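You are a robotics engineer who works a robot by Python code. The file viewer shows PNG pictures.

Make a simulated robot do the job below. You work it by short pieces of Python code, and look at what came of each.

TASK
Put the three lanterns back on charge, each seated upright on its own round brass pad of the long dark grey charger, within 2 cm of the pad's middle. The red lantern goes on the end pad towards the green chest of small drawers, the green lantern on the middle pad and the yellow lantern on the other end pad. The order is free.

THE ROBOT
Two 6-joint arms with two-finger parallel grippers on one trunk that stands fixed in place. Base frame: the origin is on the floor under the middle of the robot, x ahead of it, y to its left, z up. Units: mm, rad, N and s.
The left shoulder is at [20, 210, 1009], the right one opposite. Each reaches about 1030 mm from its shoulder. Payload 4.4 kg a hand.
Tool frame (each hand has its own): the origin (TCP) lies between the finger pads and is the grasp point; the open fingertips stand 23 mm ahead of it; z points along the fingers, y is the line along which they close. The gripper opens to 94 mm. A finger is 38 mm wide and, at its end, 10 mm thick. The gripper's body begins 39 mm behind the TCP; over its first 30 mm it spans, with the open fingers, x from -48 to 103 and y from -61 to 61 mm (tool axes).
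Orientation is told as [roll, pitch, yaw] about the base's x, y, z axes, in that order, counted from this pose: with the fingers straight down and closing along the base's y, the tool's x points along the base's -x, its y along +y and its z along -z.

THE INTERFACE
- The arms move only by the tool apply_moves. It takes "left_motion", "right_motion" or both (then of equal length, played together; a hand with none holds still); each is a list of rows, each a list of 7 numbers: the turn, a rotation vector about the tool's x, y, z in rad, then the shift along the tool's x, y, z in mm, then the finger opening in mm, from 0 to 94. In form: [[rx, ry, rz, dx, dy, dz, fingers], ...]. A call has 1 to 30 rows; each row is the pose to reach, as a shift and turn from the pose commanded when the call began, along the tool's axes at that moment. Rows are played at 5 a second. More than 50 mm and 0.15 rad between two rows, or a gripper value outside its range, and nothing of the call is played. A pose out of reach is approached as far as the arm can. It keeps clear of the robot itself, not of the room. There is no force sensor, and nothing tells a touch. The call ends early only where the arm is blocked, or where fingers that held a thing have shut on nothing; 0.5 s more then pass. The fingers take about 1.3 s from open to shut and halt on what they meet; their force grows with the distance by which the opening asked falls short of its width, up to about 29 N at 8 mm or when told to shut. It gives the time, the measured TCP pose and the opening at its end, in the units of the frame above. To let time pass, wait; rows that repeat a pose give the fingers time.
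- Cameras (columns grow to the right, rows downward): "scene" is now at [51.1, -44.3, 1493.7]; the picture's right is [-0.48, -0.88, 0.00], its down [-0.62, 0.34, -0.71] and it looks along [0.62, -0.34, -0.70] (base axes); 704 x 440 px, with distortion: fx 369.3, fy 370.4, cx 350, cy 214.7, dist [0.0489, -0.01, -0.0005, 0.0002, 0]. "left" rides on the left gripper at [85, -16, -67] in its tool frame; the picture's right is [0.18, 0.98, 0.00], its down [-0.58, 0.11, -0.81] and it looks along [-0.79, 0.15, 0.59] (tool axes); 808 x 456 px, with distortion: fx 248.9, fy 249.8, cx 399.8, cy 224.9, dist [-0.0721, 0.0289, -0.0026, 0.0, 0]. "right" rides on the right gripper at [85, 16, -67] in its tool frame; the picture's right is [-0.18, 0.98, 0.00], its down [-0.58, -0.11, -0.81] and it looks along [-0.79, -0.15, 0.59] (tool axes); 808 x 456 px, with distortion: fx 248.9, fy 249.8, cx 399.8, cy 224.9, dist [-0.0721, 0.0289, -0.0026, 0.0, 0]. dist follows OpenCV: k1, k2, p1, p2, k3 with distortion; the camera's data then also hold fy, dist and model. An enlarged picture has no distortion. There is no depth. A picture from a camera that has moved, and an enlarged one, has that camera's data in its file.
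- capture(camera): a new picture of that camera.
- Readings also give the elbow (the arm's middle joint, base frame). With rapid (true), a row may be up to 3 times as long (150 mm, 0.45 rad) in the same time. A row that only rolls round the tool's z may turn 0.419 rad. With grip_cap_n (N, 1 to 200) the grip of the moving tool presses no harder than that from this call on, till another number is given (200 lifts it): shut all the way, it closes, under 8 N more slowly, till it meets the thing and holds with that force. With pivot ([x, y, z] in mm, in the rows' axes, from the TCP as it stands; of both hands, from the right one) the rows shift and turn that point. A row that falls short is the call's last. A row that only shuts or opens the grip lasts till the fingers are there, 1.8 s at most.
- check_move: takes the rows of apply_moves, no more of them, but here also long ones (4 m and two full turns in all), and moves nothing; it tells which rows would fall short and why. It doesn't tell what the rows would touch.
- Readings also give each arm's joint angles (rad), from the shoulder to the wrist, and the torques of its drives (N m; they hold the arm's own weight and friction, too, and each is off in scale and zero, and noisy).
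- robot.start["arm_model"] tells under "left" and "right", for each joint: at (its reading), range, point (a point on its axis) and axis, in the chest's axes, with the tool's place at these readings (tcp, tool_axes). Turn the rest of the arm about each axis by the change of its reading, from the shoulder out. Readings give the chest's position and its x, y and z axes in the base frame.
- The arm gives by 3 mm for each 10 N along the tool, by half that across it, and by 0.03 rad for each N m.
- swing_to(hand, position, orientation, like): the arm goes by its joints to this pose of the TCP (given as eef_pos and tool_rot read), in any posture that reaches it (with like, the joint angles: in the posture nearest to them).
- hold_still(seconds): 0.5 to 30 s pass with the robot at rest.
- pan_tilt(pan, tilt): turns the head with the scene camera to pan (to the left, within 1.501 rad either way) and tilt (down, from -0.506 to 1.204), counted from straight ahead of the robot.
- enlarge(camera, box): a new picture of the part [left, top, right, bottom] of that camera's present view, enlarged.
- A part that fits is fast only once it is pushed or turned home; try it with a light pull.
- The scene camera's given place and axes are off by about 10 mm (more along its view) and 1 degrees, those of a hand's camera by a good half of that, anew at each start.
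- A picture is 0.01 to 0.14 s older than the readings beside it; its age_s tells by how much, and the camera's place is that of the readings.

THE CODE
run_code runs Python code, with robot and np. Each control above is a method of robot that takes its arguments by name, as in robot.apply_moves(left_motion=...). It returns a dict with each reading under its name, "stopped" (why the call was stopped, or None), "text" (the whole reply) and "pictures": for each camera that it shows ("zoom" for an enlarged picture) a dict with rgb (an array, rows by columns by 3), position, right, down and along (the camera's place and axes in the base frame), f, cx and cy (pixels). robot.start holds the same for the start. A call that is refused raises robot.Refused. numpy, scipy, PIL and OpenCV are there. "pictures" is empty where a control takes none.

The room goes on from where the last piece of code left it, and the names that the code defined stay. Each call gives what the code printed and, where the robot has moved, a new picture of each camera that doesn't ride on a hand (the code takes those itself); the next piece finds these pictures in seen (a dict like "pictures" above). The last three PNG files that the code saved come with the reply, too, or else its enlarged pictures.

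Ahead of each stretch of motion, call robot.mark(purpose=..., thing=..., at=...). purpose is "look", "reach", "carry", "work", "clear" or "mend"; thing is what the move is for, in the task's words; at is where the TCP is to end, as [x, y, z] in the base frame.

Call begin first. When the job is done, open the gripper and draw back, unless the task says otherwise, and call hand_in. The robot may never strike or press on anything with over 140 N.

Request:
begin()

```text
The code runs in /workdir/runs/start0.
t: 0.0
left_eef_pos: [608.9, 65.4, 1174.3]
left_tool_rot: [-0.001, 0.0, -0.382]
left_finger_gap: 94.0
left_joint angles: [-0.51, 0.545, 0.0, 1.48, -0.316, 1.306, 0.239]
left_joint torques: [-9.29, -25.04, -0.01, -11.31, -1.25, -0.06, 0.09]
left_elbow: [261.7, 212.4, 1409.7]
right_eef_pos: [479.7, -548.2, 1256.1]
right_tool_rot: [0.001, 0.0, -0.381]
right_finger_gap: 93.8
right_joint angles: [0.22, 0.161, 0.0, 1.426, -0.342, 1.482, 0.18]
right_joint torques: [-6.6, -21.47, -0.19, -9.96, -1.07, -0.23, 0.05]
right_elbow: [132.8, -386.9, 1428.6]
chest position: [-0.3, -0.5, 1008.6]
chest axes: [[1.0, 0.0, 0.0], [0.0, 1.0, 0.0], [0.0, 0.0, 1.0]]
head pan, tilt: [-0.501, 0.778]
at 0 s; pictures: scene
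```

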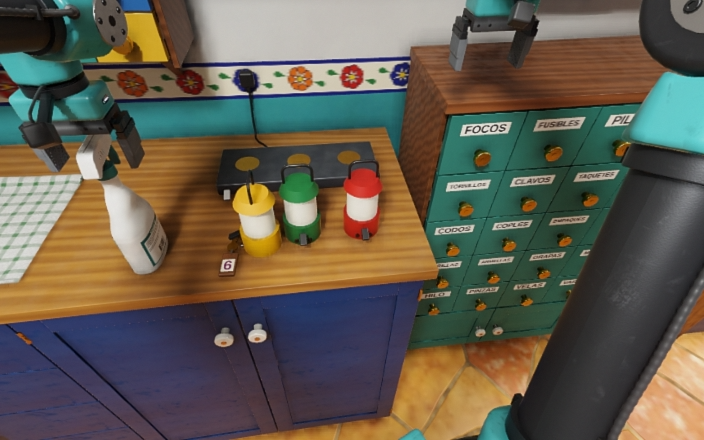

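```python
from PIL import Image
import cv2
def save(p,name):
    Image.fromarray(p['rgb']).save(name)
print(robot.start.keys())
print(robot.start['arm_model'])
z=robot.enlarge(camera='scene',box=[200,120,410,290])
Z0=z['pictures']['zoom']
print({k:v for k,v in Z0.items() if k!='rgb'},Z0['rgb'].shape)
save(Z0,'z0.png')
L0=robot.capture(camera='left')['pictures']['left']; save(L0,'l0.png')
R0=robot.capture(camera='right')['pictures']['right']; save(R0,'r0.png')
S0=robot.start['pictures']['scene']
for p in (S0,L0,R0): print({k:v for k,v in p.items() if k!='rgb'})
```

```text
dict_keys(['stopped', 'text', 't', 'left_eef_pos', 'left_tool_rot', 'left_finger_gap', 'left_joint angles', 'left_joint torques', 'left_elbow', 'right_eef_pos', 'right_tool_rot', 'right_finger_gap', 'right_joint angles', 'right_joint torques', 'right_elbow', 'chest position', 'chest axes', 'head pan, tilt', 'pictures', 'arm_model'])
{'left': {'at': [-0.50911, 0.54524, 0.0, 1.48074, -0.31521, 1.30481, 0.23911], 'range': [[-2.25147, 2.25147], [-1.46608, 2.05949], [0.0, 0.0], [0.03491, 2.56563], [-2.86234, 2.86234], [-2.00713, 2.00713], [-3.00197, 3.00197]], 'point': [[20.0, 148.4, -167.7], [20.0, 209.6, 0.0], [83.5, 217.4, 124.8], [262.4, 212.3, 402.0], [371.1, 150.1, 408.4], [609.7, 65.9, 342.2], [609.7, 65.9, 272.2]], 'axis': [[0.0, 0.3429, 0.9394], [0.4875, 0.8202, -0.2994], [0.0, 0.0, 0.0], [0.4875, 0.8202, -0.2994], [-0.7842, 0.562, 0.2629], [0.5825, 0.8129, -0.0003], [0.0002, 0.0003, 1.0]], 'slides': [False, False, False, False, False, False, False], 'tcp': [609.7, 65.9, 165.2], 'tool_axes': [[-0.9277, 0.3734, 0.0001], [0.3734, 0.9277, -0.0003], [-0.0002, -0.0003, -1.0]]}, 'right': {'at': [0.22061, 0.16022, 0.0, 1.42611, -0.34278, 1.48109, 0.17994], 'range': [[-2.25147, 2.25147], [-1.46608, 2.05949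], [0.0, 0.0], [0.03491, 2.56563], [-2.86234, 2.86234], [-2.00713, 2.00713], [-3.00197, 3.00197]], 'point': [[20.0, -148.4, -167.7], [20.0, -209.6, 0.0], [41.8, -261.7, 128.4], [132.3, -389.3, 418.8], [248.6, -427.2, 446.7], [480.1, -546.9, 424.1], [480.1, -546.9, 354.1]], 'axis': [[0.0, 0.3429, -0.9394], [0.2189, 0.9166, 0.3346], [0.0, 0.0, 0.0], [0.2189, 0.9166, 0.3346], [0.9757, -0.2002, -0.0896], [0.201, 0.9796, -0.0001], [0.0, -0.0001, -1.0]], 'slides': [False, False, False, False, False, False, False], 'tcp': [480.1, -546.9, 247.1], 'tool_axes': [[-0.9278, 0.3731, 0.0], [0.3731, 0.9278, -0.0001], [0.0, -0.0001, -1.0]]}}
{'position': array([  51.1,  -44.3, 1493.7]), 'right': array([-0.4795, -0.8775,  0.    ]), 'down': array([-0.6161,  0.3366, -0.7121]), 'along': array([ 0.6249, -0.3415, -0.702 ]), 'f': 965.5, 'cx': 468.3, 'cy': 245.7, 'age_s': 0.03} (442, 704, 3)
{'position': array([  51.1,  -44.3, 1493.7]), 'right': array([-0.4795, -0.8775,  0.    ]), 'down': array([-0.6161,  0.3366, -0.7121]), 'along': array([ 0.6249, -0.3415, -0.702 ]), 'f': 369.3, 'cx': 350.0, 'cy': 214.7, 'fy': 370.4, 'dist': array([ 0.0489, -0.01  , -0.0005,  0.0002,  0.    ]), 'model': 'radial', 'age_s': 0.03}
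{'position': array([ 525.9,   83.6, 1241.1]), 'right': array([ 0.1952,  0.9808, -0.0012]), 'down': array([ 0.5797, -0.1144,  0.8067]), 'along': array([ 0.7911, -0.1582, -0.5909]), 'f': 248.9, 'cx': 399.8, 'cy': 224.9, 'fy': 249.8, 'dist': array([-0.0721,  0.0289, -0.0026,  0.    ,  0.    ]), 'model': 'radial', 'age_s': 0.029}
{'position': array([ 406.7, -500.1, 1322.2]), 'right': array([ 5.378e-01,  8.431e-01, -1.000e-04]), 'down': array([ 0.4986, -0.3181,  0.8063]), 'along': array([ 0.6797, -0.4338, -0.5915]), 'f': 248.9, 'cx': 399.8, 'cy': 224.9, 'fy': 249.8, 'dist': array([-0.0721,  0.0289, -0.0026,  0.    ,  0.    ]), 'model': 'radial', 'age_s': 0.033}
at 0 s; pictures: z0.png, l0.png, r0.png
```

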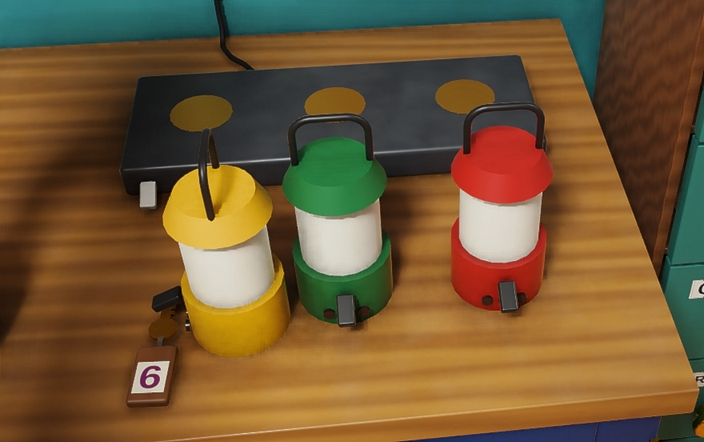

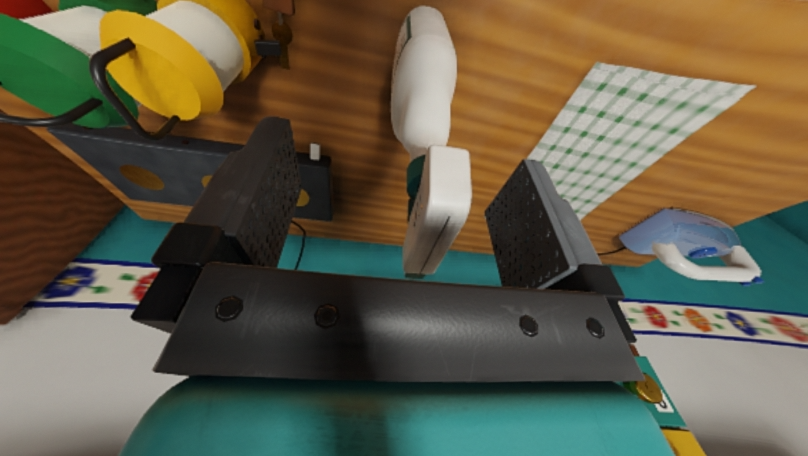

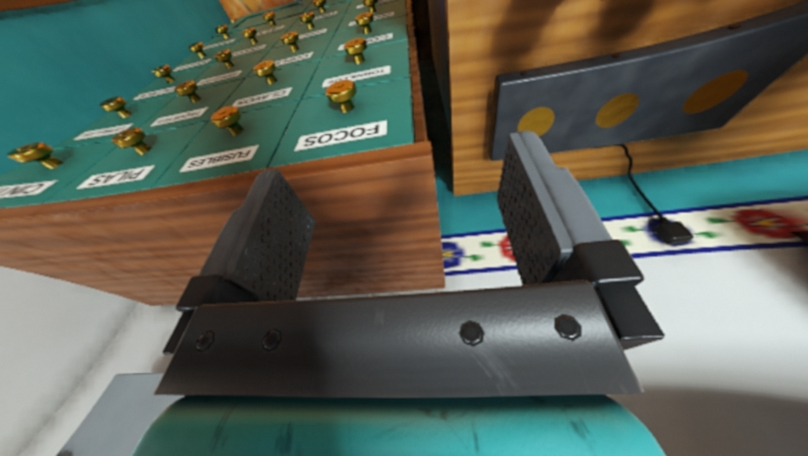

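```python
def zoom(cam,box,name=None):
    p=robot.enlarge(camera=cam,box=box)['pictures']['zoom']
    if name: save(p,name)
    return p
Z1=zoom('scene',[212,160,322,270],'z1.png')
Z2=zoom('scene',[270,150,400,250],'z2.png')
Z3=zoom('left',[0,0,350,230],'z3.png')
for p in (Z1,Z2,Z3): print({k:v for k,v in p.items() if k!='rgb'},p['rgb'].shape)
```

```text
{'position': array([  51.1,  -44.3, 1493.7]), 'right': array([-0.4795, -0.8775,  0.    ]), 'down': array([-0.6161,  0.3366, -0.7121]), 'along': array([ 0.6249, -0.3415, -0.702 ]), 'f': 1488.2, 'cx': 684.4, 'cy': 219.4, 'age_s': 0.03} (442, 704, 3)
{'position': array([  51.1,  -44.3, 1493.7]), 'right': array([-0.4795, -0.8775,  0.    ]), 'down': array([-0.6161,  0.3366, -0.7121]), 'along': array([ 0.6249, -0.3415, -0.702 ]), 'f': 1636.9, 'cx': 418.1, 'cy': 285.4, 'age_s': 0.03} (442, 704, 3)
{'position': array([ 525.9,   83.6, 1241.1]), 'right': array([ 0.1952,  0.9808, -0.0012]), 'down': array([ 0.5797, -0.1144,  0.8067]), 'along': array([ 0.7911, -0.1582, -0.5909]), 'f': 474.7, 'cx': 831.0, 'cy': 442.4, 'age_s': 0.029} (455, 808, 3)
at 0 s; pictures: z1.png, z2.png, z3.png
```

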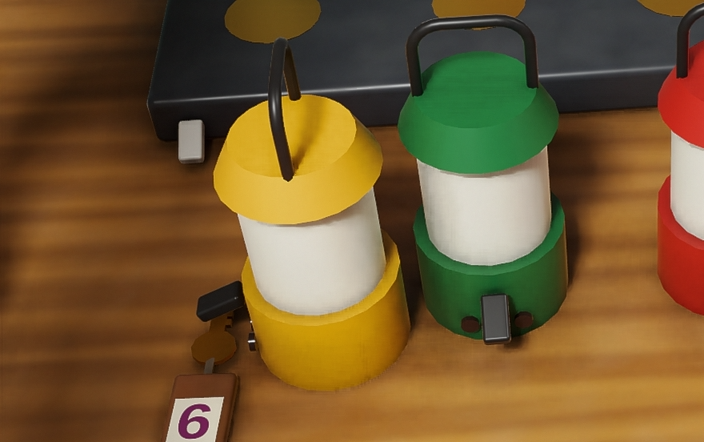

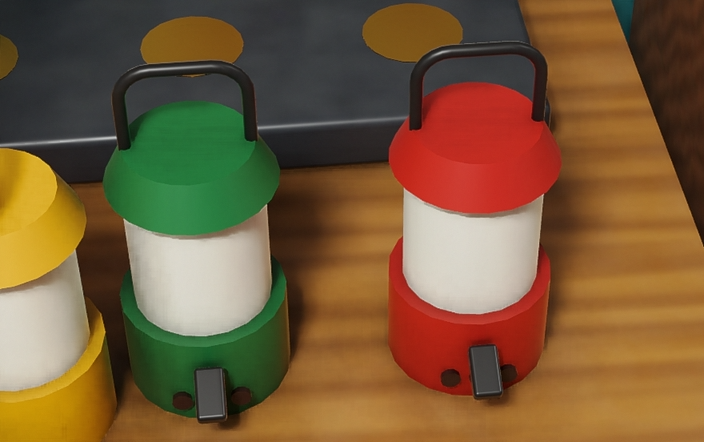

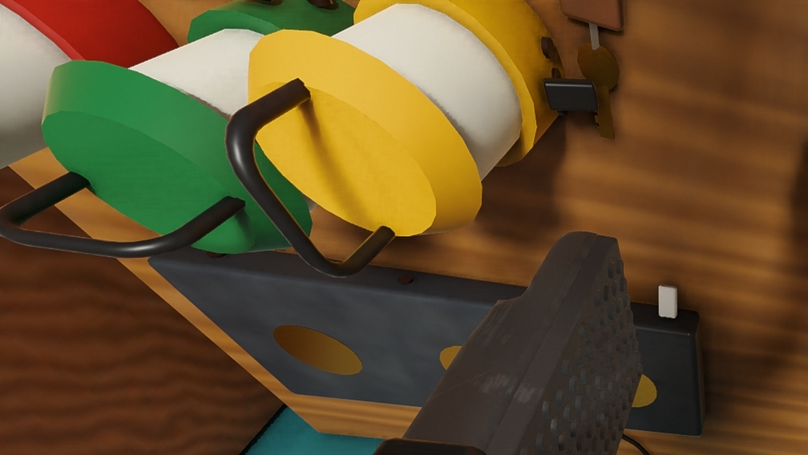

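```python
def ray(p,u,v):
    fx=p['f']; fy=p.get('fy',fx)
    if 'dist' in p and p['dist'] is not None:
        K=np.array([[fx,0,p['cx']],[0,fy,p['cy']],[0,0,1]])
        xy=cv2.undistortPointsIter(np.array([[[u,v]]],float),K,np.array(p['dist']),None,None,(3,100,1e-9))[0,0]
    else: xy=np.array([(u-p['cx'])/fx,(v-p['cy'])/fy])
    d=xy[0]*np.array(p['right'])+xy[1]*np.array(p['down'])+np.array(p['along'])
    return np.array(p['position'],float),d/np.linalg.norm(d)
def proj(p,X):
    X=np.atleast_2d(X)-p['position']
    c=np.stack([X@p['right'],X@p['down'],X@p['along']],1)
    fx=p['f']; fy=p.get('fy',fx)
    K=np.array([[fx,0,p['cx']],[0,fy,p['cy']],[0,0,1]])
    return cv2.projectPoints(c,np.zeros(3),np.zeros(3),K,np.array(p.get('dist',np.zeros(5)),float))[0][:,0]
def tri(obs):
    A=np.zeros((3,3));b=np.zeros(3);rs=[ray(*o) for o in obs]
    for o,d in rs:
        M=np.eye(3)-np.outer(d,d);A+=M;b+=M@o
    X=np.linalg.solve(A,b)
    return X.round(1),[round(float(np.linalg.norm(np.cross(X-o,d))),1) for o,d in rs]
def onz(p,u,v,z):
    o,d=ray(p,u,v); return o+d*(z-o[2])/d[2]
Z4=zoom('right',[440,0,808,220],'z4.png')
print({k:v for k,v in Z4.items() if k!='rgb'})
print('pad R',tri([(Z0,465,97),(R0,537,121)]))
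print('pad M',tri([(Z0,335,104),(R0,617,110)]))
print('pad L',tri([(Z0,201,113),(R0,715,91)]))
print('pad R',tri([(Z0,465,97),(Z3,318,350)]))
print('pad R',tri([(Z0,465,97),(Z3,318,350),(R0,537,121)]))
print('yellow near foot',tri([(Z1,288,177),(Z3,303,88)]))
print('yellow far foot',tri([(Z1,294,97),(Z3,388,232)]))
print('green left foot',tri([(Z1,417,93),(Z3,238,204)]))
print('green right foot',tri([(Z1,532,85),(Z3,82,181)]))
print('charger switch',tri([(Z1,191,141),(Z3,668,300)]))
print('key',tri([(Z1,213,347),(Z3,598,68)]))
Z5=zoom('scene',[0,0,260,290],'z5.png')
Z6=zoom('scene',[330,0,704,300],'z6.png')
```

```text
{'position': array([ 406.7, -500.1, 1322.2]), 'right': array([ 5.378e-01,  8.431e-01, -1.000e-04]), 'down': array([ 0.4986, -0.3181,  0.8063]), 'along': array([ 0.6797, -0.4338, -0.5915]), 'f': 495.1, 'cx': -37.9, 'cy': 461.5, 'age_s': 0.033}
pad R (array([ 742.9, -421.4,  920.9]), [4.0, 4.0])
pad M (array([ 789.8, -300.7,  925.1]), [3.1, 3.1])
pad L (array([ 832.4, -179.5,  929.8]), [3.0, 3.0])
pad R (array([ 718.6, -405.3,  940.3]), [4.4, 4.4])
pad R (array([ 729.7, -420. ,  929.3]), [8.3, 7.4, 5.0])
yellow near foot (array([ 552.8, -117.5, 1043. ]), [6.2, 6.2])
yellow far foot (array([ 604. , -137.7, 1043.1]), [6.0, 6.0])
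green left foot (array([ 581., -190., 1042.]), [5.6, 5.6])
green right foot (array([ 560.4, -240. , 1042.6]), [5.0, 5.0])
charger switch (array([741.3, -98.2, 924.7]), [7.0, 7.0])
key (array([591.1, -65.9, 919.6]), [5.5, 5.5])
at 0 s; pictures: z4.png, z5.png, z6.png
```

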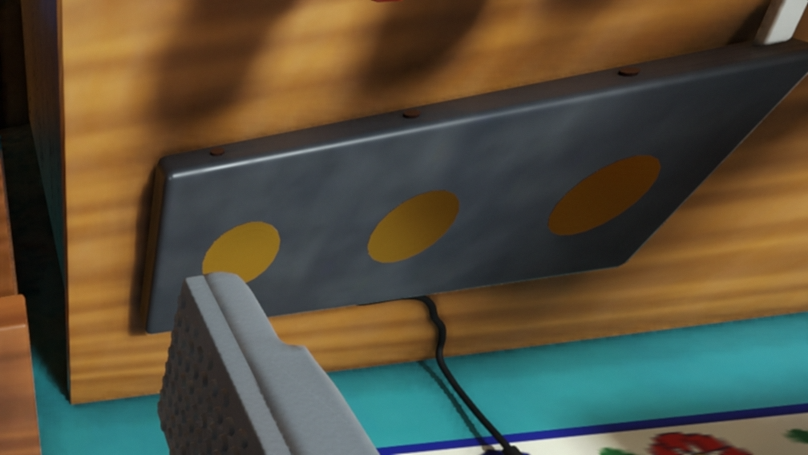

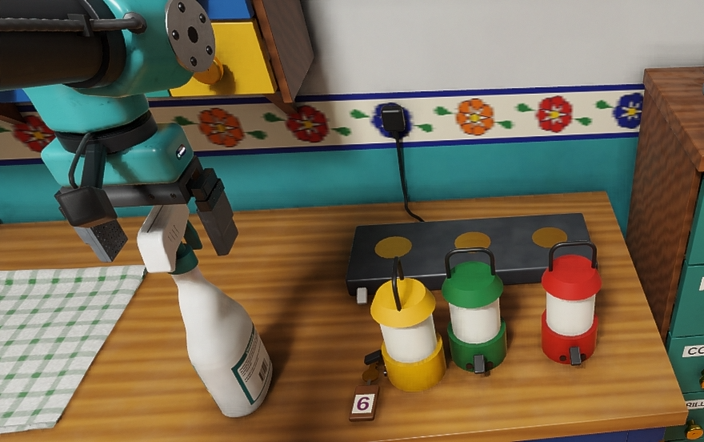

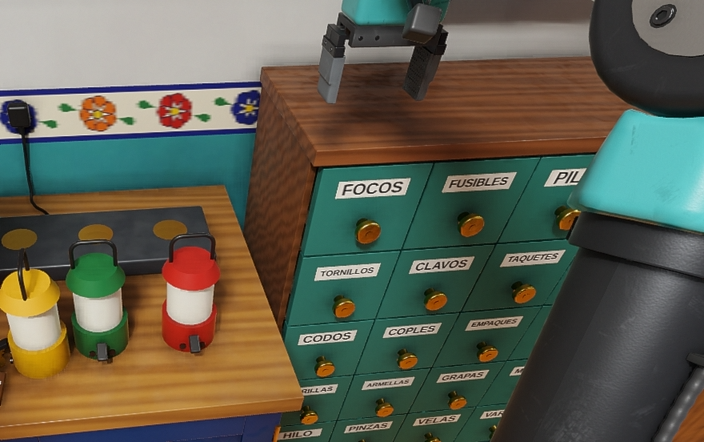

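```python
A1=zoom('scene',[435,0,552,80],'a1.png')
A2=zoom('scene',[15,100,160,190],'a2.png')
A3=zoom('scene',[205,55,425,200],'a3.png')
from scipy.spatial.transform import Rotation as Rot
R_0=np.array([[-1,0,0],[0,1,0],[0,0,-1.]])
def rpy2R(rpy): return Rot.from_euler('xyz',rpy).as_matrix()@R_0
def R2rpy(R): return Rot.from_matrix(R@R_0.T).as_euler('xyz')
st=robot.start
for h,A in (('right',A1),('left',A2)):
    P=np.array(st[h+'_eef_pos']);R=rpy2R(st[h+'_tool_rot'])
    for s in (-1,1):
        print(h,s,proj(A,[P+R@[x,s*y,23] for x in (-10,10) for y in (47,57)]).round(1).tolist())
```

```text
right -1 [[483.8, 333.8], [515.0, 332.2], [512.8, 361.1], [544.7, 359.5]]
right 1 [[186.2, 348.6], [154.1, 350.3], [208.7, 376.7], [175.9, 378.4]]
left -1 [[585.6, 318.4], [619.5, 316.0], [566.7, 358.9], [601.5, 356.4]]
left 1 [[261.8, 340.9], [226.9, 343.4], [234.2, 382.6], [198.2, 385.2]]
at 0 s; pictures: a1.png, a2.png, a3.png
```

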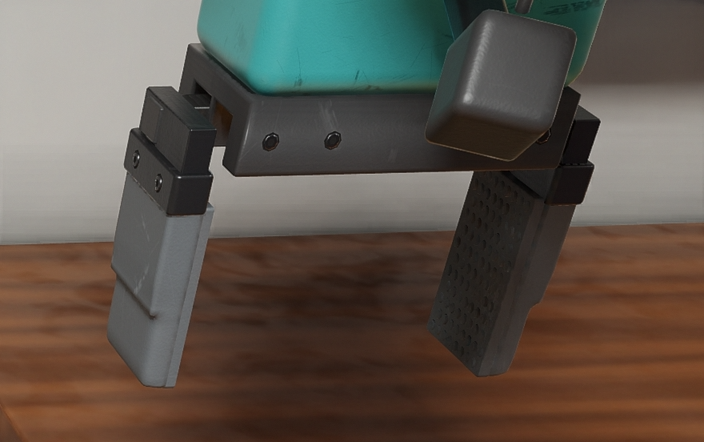

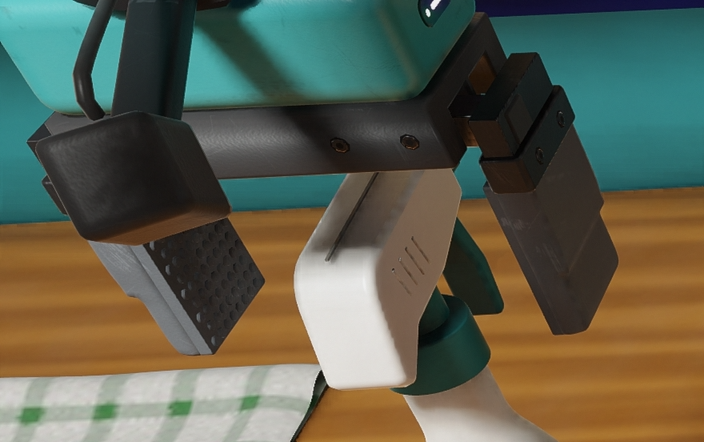

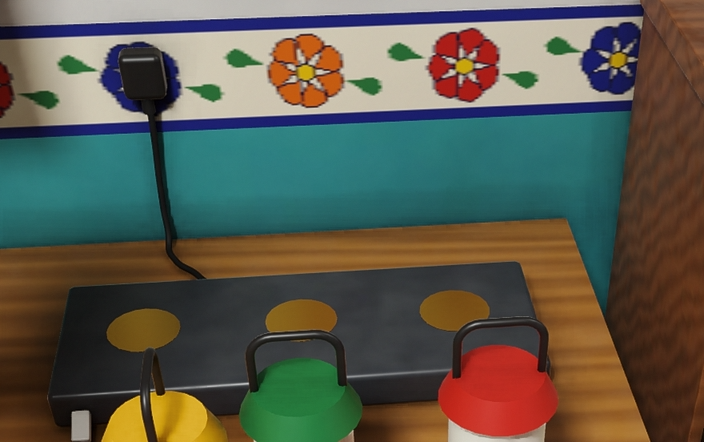

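```python
B1=zoom('right',[170,110,620,320],'b1.png')
B2=zoom('left',[170,100,620,310],'b2.png')
B3=zoom('right',[560,110,808,290],'b3.png')
for h,A in (('right',B1),('left',B2)):
    P=np.array(st[h+'_eef_pos']);R=rpy2R(st[h+'_tool_rot'])
    for s in (-1,1):
        print(h,s,proj(A,[P+R@[x,s*y,23] for x in (-19,19) for y in (47,)]).round(1).tolist())
```

```text
right -1 [[283.9, 231.9], [224.1, 147.2]]
right 1 [[570.2, 197.3], [587.3, 90.4]]
left -1 [[244.1, 207.6], [223.1, 96.8]]
left 1 [[534.8, 243.3], [593.5, 155.6]]
at 0 s; pictures: b1.png, b2.png, b3.png
```

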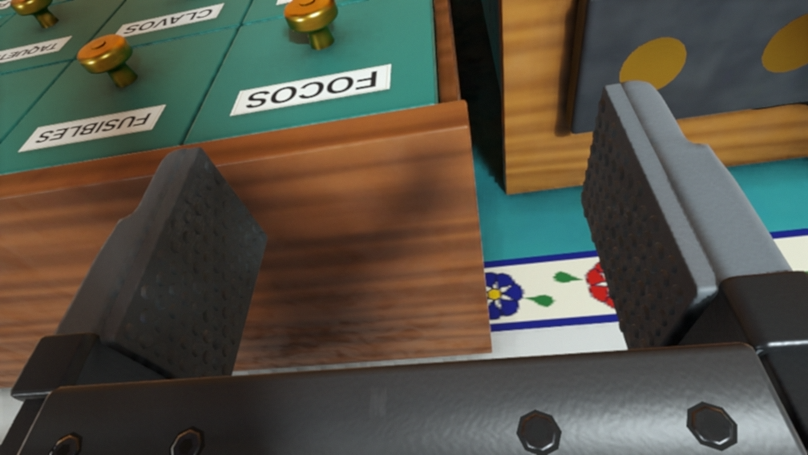

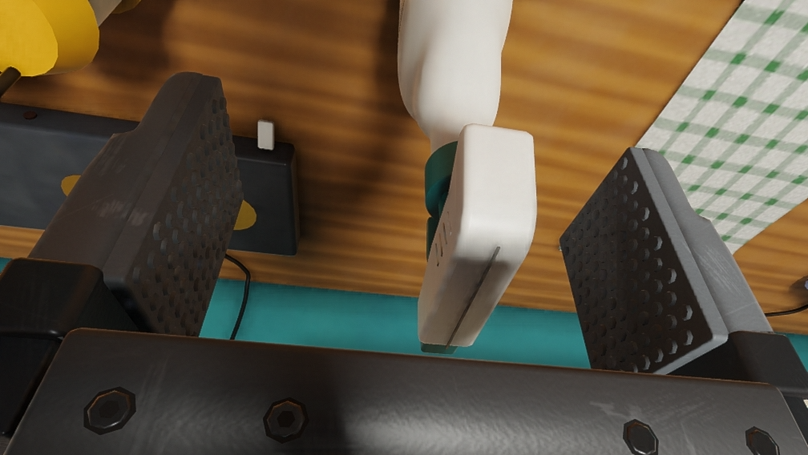

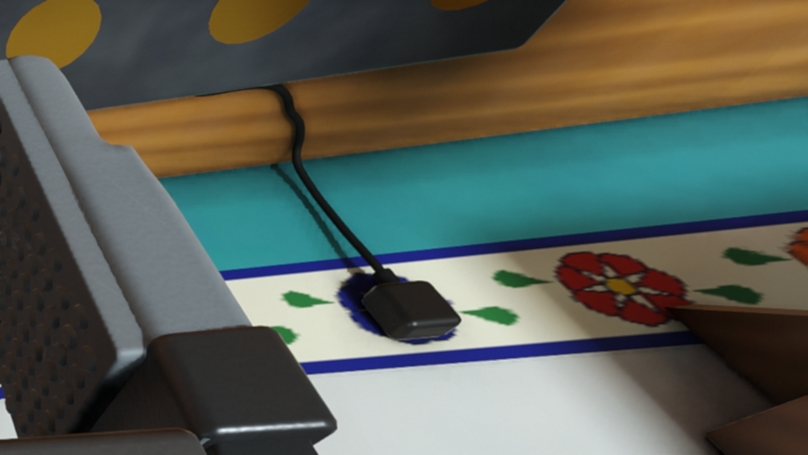

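```python
from scipy.optimize import least_squares
for p in (S0,Z0,Z1,Z2,Z5,Z6,A1,A2,A3): p['cam']='scene'
for p in (L0,Z3,B2): p['cam']='left'
for p in (R0,Z4,B1,B3): p['cam']='right'
CAL={c:np.zeros(6) for c in ('scene','left','right')}
def cor(p,cal=None):
    e=(cal or CAL)[p['cam']]
    M=np.stack([p['right'],p['down'],p['along']],1)
    U,_,Vt=np.linalg.svd(M);M=U@Vt
    q=dict(p);q['position']=p['position']+M@e[:3]
    M2=M@Rot.from_rotvec(e[3:]).as_matrix()
    q['right'],q['down'],q['along']=M2.T
    return q
def ell(p,u,v,tol=28):
    img=cv2.GaussianBlur(p['rgb'],(3,3),0).astype(int)
    m=((img[...,0]-img[...,2])>tol).astype(np.uint8)
    n,l=cv2.connectedComponents(m); mm=(l==l[v,u]).astype(np.uint8)
    c=max(cv2.findContours(mm,cv2.RETR_EXTERNAL,cv2.CHAIN_APPROX_NONE)[0],key=len)
    return cv2.fitEllipse(c)
for p,u,v in ((Z0,201,113),(Z2,192,40),(Z2,412,30),(Z4,242,250),(Z4,413,226),(Z4,604,195),(Z3,318,350)): print(np.round(ell(p,u,v)[0],1),np.round(ell(p,u,v)[1],1))
PR=np.array(st['right_eef_pos']);RR=rpy2R(st['right_tool_rot']);PL=np.array(st['left_eef_pos']);RL=rpy2R(st['left_tool_rot'])
known=[(PR+RR@[-19,-47,23],[(A1,427,329),(B1,267,238)]),(PR+RR@[19,-47,23],[(A1,476,377),(B1,200,147)]),
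(PR+RR@[-19,47,23],[(B1,582,198)]),(PR+RR@[19,47,23],[(A1,176,387),(B1,605,85)]),
(PL+RL@[-19,-47,23],[(B2,243,197)]),(PL+RL@[19,-47,23],[(A2,553,334),(B2,220,78)]),
(PL+RL@[-19,47,23],[(A2,265,281),(B2,559,241)]),(PL+RL@[19,47,23],[(A2,213,354),(B2,629,147)])]
pts={'padR':[(Z2,412.5,32),(Z4,241.5,252),(Z3,318,350)],
'padM':[(Z2,192,46),(Z4,413,226.5)],
'padL':[(Z0,201,113),(Z4,604,195)],
'cnt_br':[(A3,567,219),(Z4,71,404),(Z3,318,431)],
'blue':[(A3,618,59),(B1,495,293),(L0,68,279)],
'redfl':[(B3,621,286),(Z5,308,124)],
'chest_fl':[(B1,469,124),(Z6,315,150)],
'chest_bl':[(B1,491,351),(Z6,262,68)],
'ch_bl':[(A3,69,288),(Z4,623,265),(Z3,701,434)],
'ch_br':[(A3,519,262),(Z4,148,332),(Z3,292,393)],
'y_near':[(Z1,288,177),(Z3,303,88)],'y_far':[(Z1,294,97),(Z3,388,232)],
'g_left':[(Z1,417,93),(Z3,238,204)],'g_right':[(Z1,532,85),(Z3,82,181)],
'sw':[(Z1,191,139),(Z3,668,301)],'key':[(Z1,213,347),(Z3,598,68)]}
levels=[['padR','padM','padL','ch_bl','ch_br'],['y_near','y_far','g_left','g_right']]
def BA(verbose=True):
    names=list(pts)
    X0=[tri([(cor(p),u,v) for p,u,v in pts[n]])[0] for n in names]
    x0=np.concatenate([CAL[c] for c in CAL]+X0)
    def un(x): return {c:x[6*i:6*i+6] for i,c in enumerate(CAL)},dict(zip(names,x[18:].reshape(-1,3)))
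    def res(x):
        cal,X=un(x);r=[];cache={}
        def C(p):
            if id(p) not in cache: cache[id(p)]=cor(p,cal)
            return cache[id(p)]
        for c,s in (('scene',1),('left',.6),('right',.6)):
            r+=list(cal[c]/(s*np.array([7,7,14,.012,.012,.012])))
        for P,ob in known:
            for p,u,v in ob:
                d=np.linalg.norm(P-p['position'])
                r+=list((proj(C(p),P)[0]-[u,v])/p['f']*d/1.2)
        for n in names:
            for p,u,v in pts[n]:
                r+=list((proj(C(p),X[n])[0]-[u,v])/p['f']/(.0015 if p['cam']=='scene' else .004))
        for g in levels:
            z=np.array([X[n][2] for n in g]); r+=list((z-z.mean())/.7)
        return np.array(r)
    s=least_squares(res,x0,x_scale=np.array(([1]*3+[.002]*3)*3+[1]*(len(x0)-18)),loss='soft_l1')
    cal,X=un(s.x);CAL.update(cal)
    if verbose:
        print('cost',s.cost)
        for c in CAL: print(c,CAL[c][:3].round(1),np.degrees(CAL[c][3:]).round(2))
        for n in names: print(n,X[n].round(1),[np.round(proj(cor(p),X[n])[0]-[u,v],1).tolist() for p,u,v in pts[n]])
    return X
X=BA()
for P,ob in known: print([np.round(proj(cor(p),P)[0]-[u,v],1).tolist() for p,u,v in ob])
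```

```text
[200.5 112.8] [35.2 62.9]
[191.7  41. ] [ 48.3 110.8]
[410.1  31.1] [57.  99.6]
[242.9 251.1] [53.3 80.6]
[412.5 226.3] [ 50.6 103.8]
[603.8 194.7] [ 47.4 127.7]
[317.6 349.5] [34.1 95.3]
cost 17.55365989723557
scene [  0.9  14.5 -12.4] [ 0.47  0.79 -0.62]
left [-3.8 -1.1 10.1] [-0.69 -0.1  -0.13]
right [ 0.6 -1.3 11.5] [ 0.5   0.28 -0.31]
padR [ 733.  -427.5  923. ] [[-0.1, 2.1], [-0.8, 0.9], [0.8, -1.0]]
padM [ 782.  -306.7  922.8] [[-0.6, 0.5], [-0.5, -0.0]]
padL [ 829.  -185.   922.8] [[-0.4, 0.4], [-0.6, -0.1]]
cnt_br [ 865.4 -629.5  887.6] [[-0.3, -0.8], [-0.7, -1.3], [0.1, -0.1]]
blue [ 851.6 -660.4 1050.3] [[0.3, 1.1], [-0.0, -0.3], [0.1, 1.9]]
redfl [1064.3 -132.1 1048.4] [[-0.0, -0.2], [-0.0, -0.1]]
chest_fl [ 552.  -554.8 1128.3] [[1.5, 1.0], [1.0, 0.7]]
chest_bl [ 841.  -670.  1126.3] [[-0.1, -0.4], [-0.0, -0.2]]
ch_bl [ 920.8 -148.8  922.1] [[0.7, -1.8], [1.8, -0.6], [-1.1, 1.7]]
ch_br [ 775.2 -516.5  922.5] [[-0.4, -1.0], [0.1, 0.0], [-0.5, -0.7]]
y_near [ 559.5 -125.8 1027.8] [[-1.1, -0.3], [-0.6, 0.2]]
y_far [ 612.1 -146.9 1028.3] [[0.8, 0.4], [0.5, -0.1]]
g_left [ 588.5 -200.5 1028. ] [[-0.3, -0.2], [-0.2, 0.1]]
g_right [ 567.7 -253.1 1028.3] [[0.6, -0.2], [0.4, -0.4]]
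sw [ 759.2 -109.8  902.7] [[-0.2, 0.7], [-0.3, 0.6]]
key [602.8 -76.5 892.5] [[0.6, -1.1], [0.7, -0.7]]
[[-3.3, -2.1], [1.5, 0.2]]
[[-0.3, -0.2], [-1.0, -2.5]]
[[-1.3, 4.5]]
[[2.4, -0.0], [-0.6, -2.1]]
[[1.1, 4.3]]
[[-4.5, 2.1], [0.0, -1.0]]
[[1.0, -1.1], [-2.0, -0.4]]
[[0.6, 1.3], [-0.4, -2.4]]
at 0 s; pictures: none, as the robot has not moved
```

```python
def T(obs): return tri([(cor(p),u,v) for p,u,v in obs])
def O(p,u,v,z): return onz(cor(p),u,v,z).round(1)
print('red feet',O(Z2,416,126,1028),O(Z2,539,118,1028))
print('green feet',O(Z2,124,147,1028),O(Z2,251,138,1028))
from PIL import ImageDraw
def circ(c,r,z,n=48):
    t=np.linspace(0,2*np.pi,n);return np.stack([c[0]+r*np.cos(t),c[1]+r*np.sin(t),0*t+z],1)
def overlay(p,curves,name,s=2):
    im=Image.fromarray(p['rgb']);im=im.resize((im.width*s,im.height*s),Image.LANCZOS);d=ImageDraw.Draw(im)
    for c in curves:
        for u,v in (proj(cor(p),c)+.5)*s: d.ellipse([u-1.2,v-1.2,u+1.2,v+1.2],fill=(0,255,255))
    im.save(name)
cR=(O(Z2,416,126,1028)+O(Z2,539,118,1028))/2; cG=(X['g_left']+X['g_right'])/2; cY=(X['y_near']+X['y_far'])/2
print(cR,cG,cY)
def height_at(p,u,v,c):
    o,d=ray(cor(p),u,v);t=((c[:2]-o[:2])@d[:2])/(d[:2]@d[:2]);return (o+t*d).round(1)
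print('bars',height_at(Z2,183,69,cG),height_at(Z2,480,48,cR))
def model(c): return [circ(c,40.5,890),circ(c,40.5,940),circ(c,41,1008),circ(c,31,1028)]
overlay(Z2,model(cR)+model(cG),'o1.png');overlay(Z1,model(cY)+model(cG),'o2.png');overlay(Z3,model(cY)+model(cG)+model(cR),'o3.png')
```

```text
red feet [ 541.  -322.7 1028. ] [ 520.1 -375.2 1028. ]
green feet [ 587.9 -200.5 1028. ] [ 567.6 -253.  1028. ]
[ 530.55 -348.95 1028.  ] [ 578.10824103 -226.81078097 1028.12702043] [ 585.78376774 -136.36502798 1028.06149637]
bars [ 577.7 -228.  1068.1] [ 531.  -348.3 1069. ]
at 0 s; pictures: o1.png, o2.png, o3.png
```

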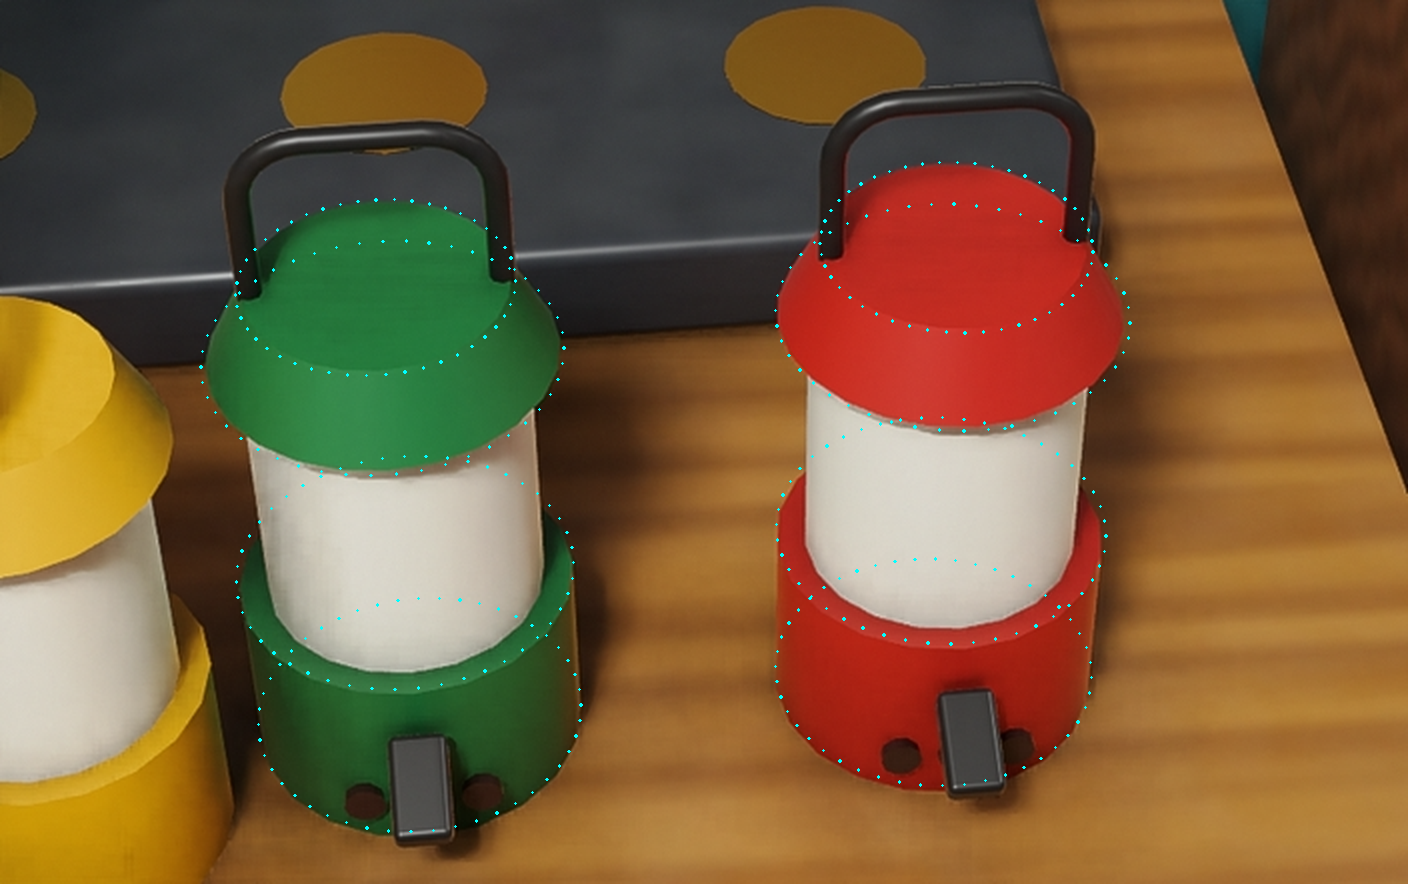

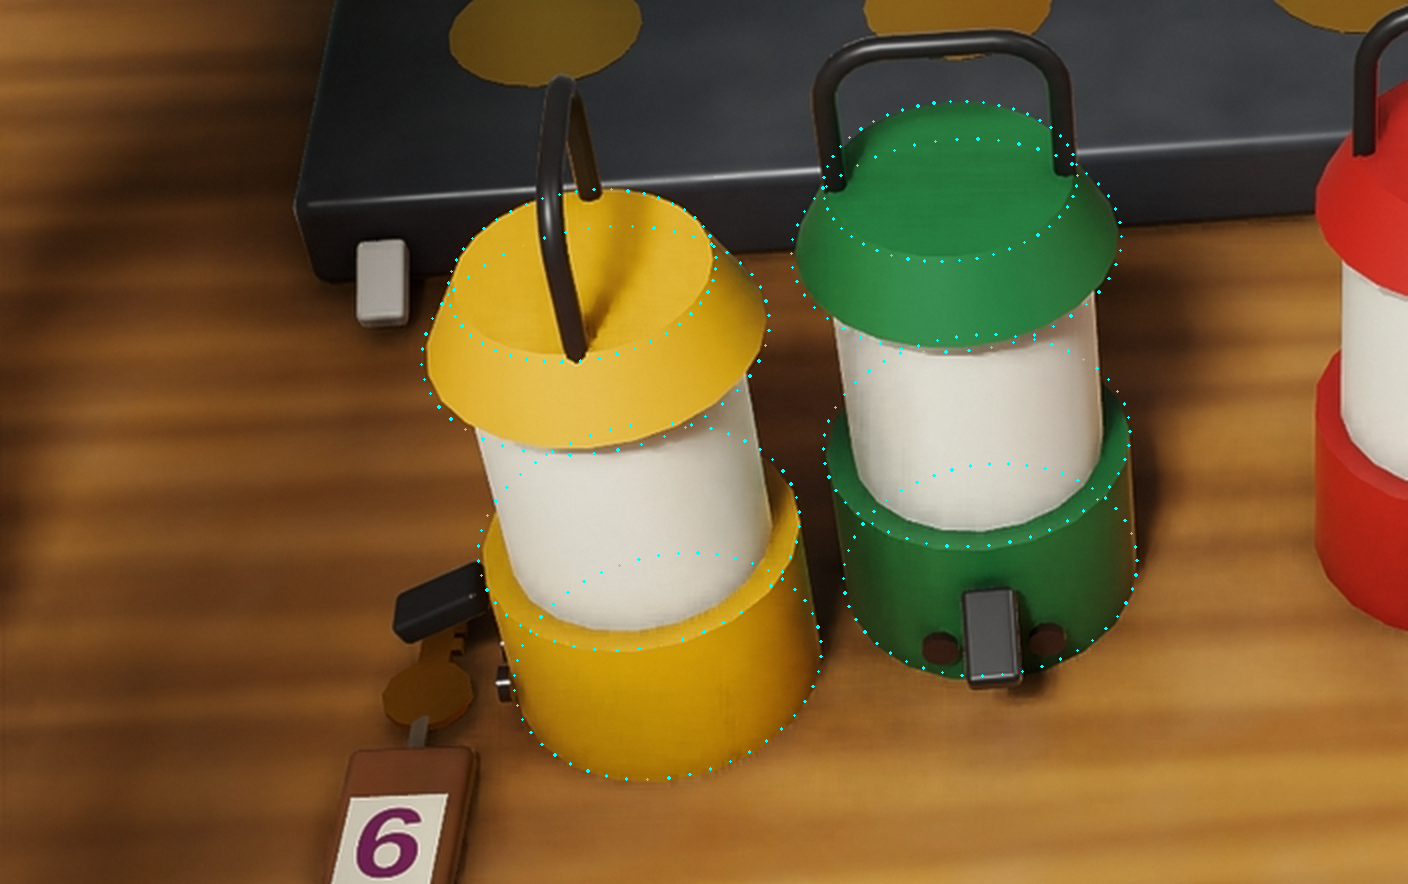

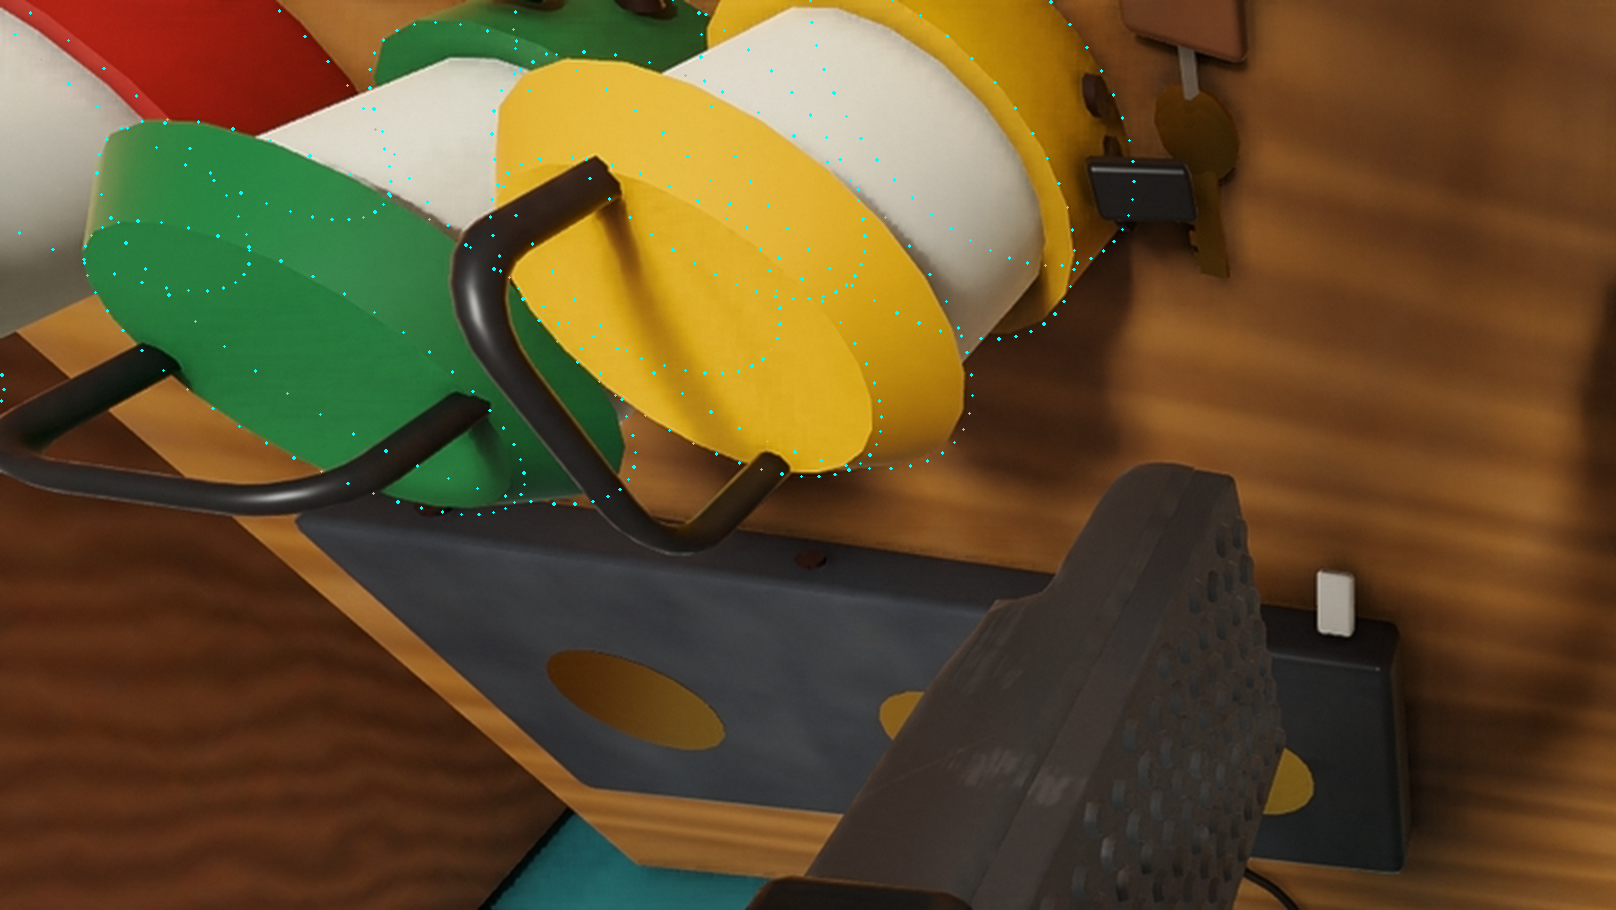

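```python
from scipy.spatial.transform import Slerp
from scipy.interpolate import BSpline
CMD={'p':PR.copy(),'R':RR.copy(),'g':94.}
YAW=-0.379
def ori(yaw,tilt=0): return rpy2R([0,-tilt,yaw])
def rounded(P,rad):
    P=[np.array(p,float) for p in P];out=[P[0]]
    for i in range(1,len(P)-1):
        a,b,c=P[i-1],P[i],P[i+1];la=np.linalg.norm(a-b);lc=np.linalg.norm(c-b)
        r=rad[i-1] if hasattr(rad,'__len__') else rad
        s=b+(a-b)/la*min(r,la*(.99 if i==1 else .5));e=b+(c-b)/lc*min(r,lc*(.99 if i==len(P)-2 else .5))
        for t in np.linspace(0,1,20): out.append((1-t)**2*s+2*t*(1-t)*b+t*t*e)
    out.append(P[-1]);return np.array(out)
def sm(t): t=np.clip(t,0,1);return t*t*(3-2*t)
def plan(way,R=None,g=None,n=12,rad=40,rspan=(0,1),gspan=(0,1),frm=None):
    f=frm or CMD
    C=rounded([f['p']]+list(way),rad);s=np.r_[0,np.cumsum(np.linalg.norm(np.diff(C,axis=0),axis=1))]
    R=f['R'] if R is None else R; g=f['g'] if g is None else g
    sl=Slerp([0,1],Rot.from_matrix([f['R'],R]));out=[]
    for k in range(1,n+1):
        t=k/n;d=sm(t)*s[-1]
        out.append((np.array([np.interp(d,s,C[:,j]) for j in range(3)]),sl(float(sm((t-rspan[0])/(rspan[1]-rspan[0])))).as_matrix(),f['g']+(g-f['g'])*float(np.clip((t-gspan[0])/(gspan[1]-gspan[0]),0,1))))
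    return out
def rows(poses):
    return [[*map(float,Rot.from_matrix(CMD['R'].T@R).as_rotvec()),*map(float,CMD['R'].T@(np.array(p)-CMD['p'])),float(g)] for p,R,g in poses]
def steps(poses):
    q=[(CMD['p'],CMD['R'],0)]+poses
    return max(np.linalg.norm(a[0]-b[0]) for a,b in zip(q,q[1:])).round(1),round(max(Rot.from_matrix(a[1].T@b[1]).magnitude() for a,b in zip(q,q[1:])),3)
def go(poses):
    global last
    r=robot.apply_moves(right_motion=rows(poses));last=r
    CMD['p'],CMD['R'],CMD['g']=np.array(poses[-1][0],float),poses[-1][1],poses[-1][2]
    print('stopped',r['stopped'],'t',r['t'],'cmd',CMD['p'].round(1),R2rpy(CMD['R']).round(3),'meas',r['right_eef_pos'],r['right_tool_rot'],'gap',r['right_finger_gap'],'q',r['right_joint angles'],'tau',r['right_joint torques'])
    if r['stopped']: print(r['text']); raise RuntimeError('stopped')
    return r
RA=ori(YAW-np.pi/2);RY=ori(YAW,np.radians(20))
print(RY.round(2))
seq=[([*cR[:2],1125],RA,45),([*cR[:2],1062],RA,45),([*cR[:2],1125],RA,45),([*X['padR'][:2],1125],RA,45),([*X['padR'][:2],1095],RA,45),([*X['padR'][:2],1155],RA,45),
([*cG[:2],1140],RA,45),([*cG[:2],1062],RA,45),([*X['padM'][:2],1125],RA,45),([*X['padM'][:2],1095],RA,45),([*X['padM'][:2],1155],RA,45),
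([*cY[:2],1130],RY,45),([*cY[:2],1065],RY,45),([*cY[:2],1130],RY,45),([*X['padL'][:2],1130],RY,45),([*X['padL'][:2],1098],RY,45),([*X['padL'][:2],1160],RY,45)]
print(robot.check_move(right_motion=rows(seq))['text'])
p1=plan([[cR[0],cR[1],1175],[cR[0],cR[1],1120]],RA,45,n=17,rad=70)
print(steps(p1));print(robot.check_move(right_motion=rows(p1))['text'])
```

```text
[[-0.87  0.37  0.32]
 [ 0.35  0.93 -0.13]
 [-0.34  0.   -0.94]]
every row is in reach
(np.float64(23.1), 0.138)
every row is in reach
at 0 s; pictures: scene
```

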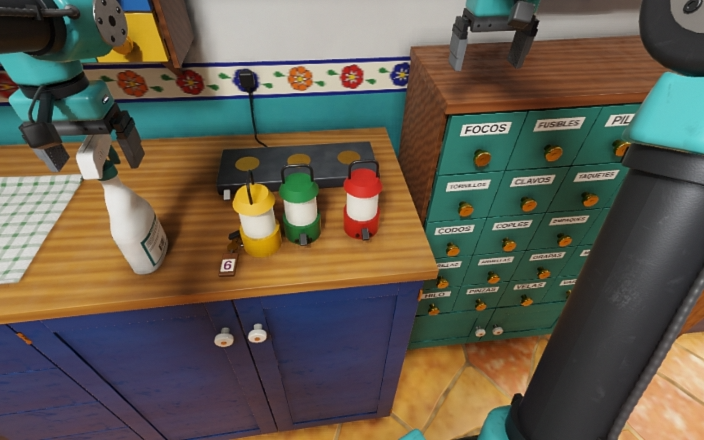

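```python
robot.mark(purpose='reach',thing='red lantern',at=[float(cR[0]),float(cR[1]),1062.])
r=go(p1)
def cap(cam,name=None):
    p=robot.capture(camera=cam)['pictures'][cam];p['cam']=cam
    if name: save(p,name)
    return p
def zm(cam,box,name=None):
    p=zoom(cam,box,name);p['cam']=cam;return p
def handle(c,ang,z0=1028):
    d=np.array([np.cos(ang),np.sin(ang),0]);b=np.array([c[0],c[1],z0])
    return [np.array([b+d*s*28+[0,0,h] for s in (-1,1) for h in np.linspace(0,30,10)]+[b+d*s+[0,0,40.5] for s in np.linspace(-18,18,13)])]
R1=cap('right')
overlay(R1,model(cR)+handle(cR,YAW+np.pi/2)+[circ(X['padR'],28,923)],'o1.png')
C1=zm('scene',[250,40,470,260],'c1.png')
```

```text
stopped None t 3.8 cmd [ 530.6 -349.  1120. ] [ 0.    0.   -1.95] meas [530.1, -348.9, 1118.1] [-0.004, 0.0, -1.947] gap 45.2 q [-0.066, 0.246, 0.0, 1.848, -0.391, 1.107, 2.203] tau [-7.65, -19.06, 0.09, -8.86, -1.21, -0.28, -0.09]
at 4 s; pictures: scene, o1.png, c1.png
```

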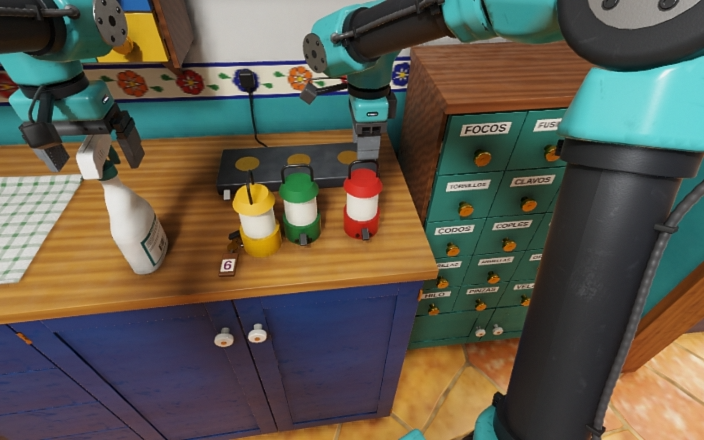

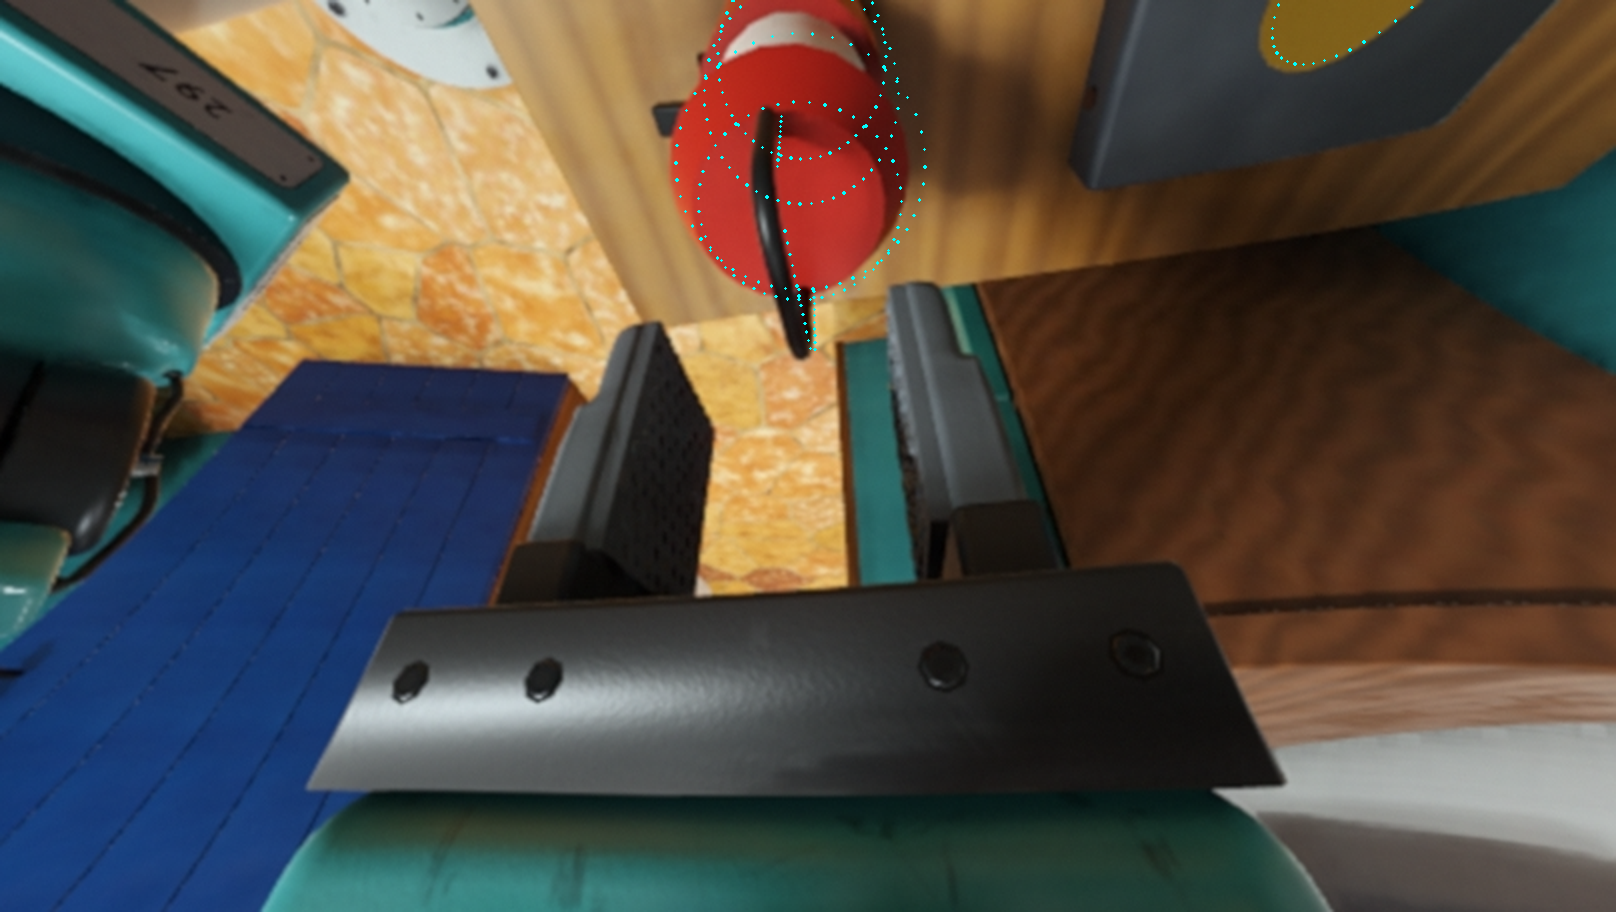

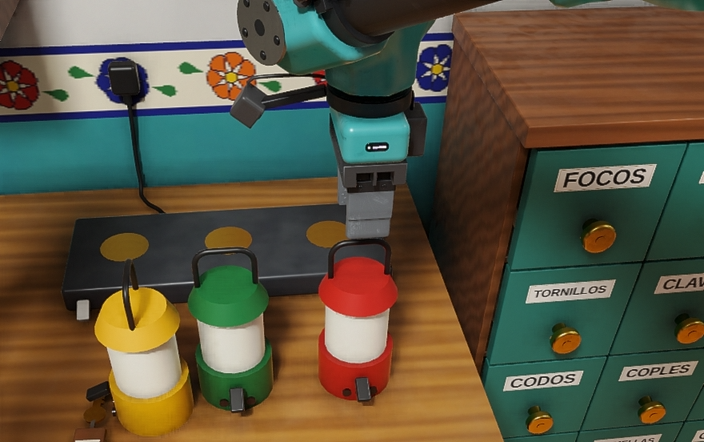

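```python
D1=zm('right',[290,0,500,230],'d1.png')
D2=zm('right',[500,0,808,150],'d2.png')
D3=zm('scene',[330,120,410,200],'d3.png')
```

```text
at 4 s; pictures: d1.png, d2.png, d3.png
```

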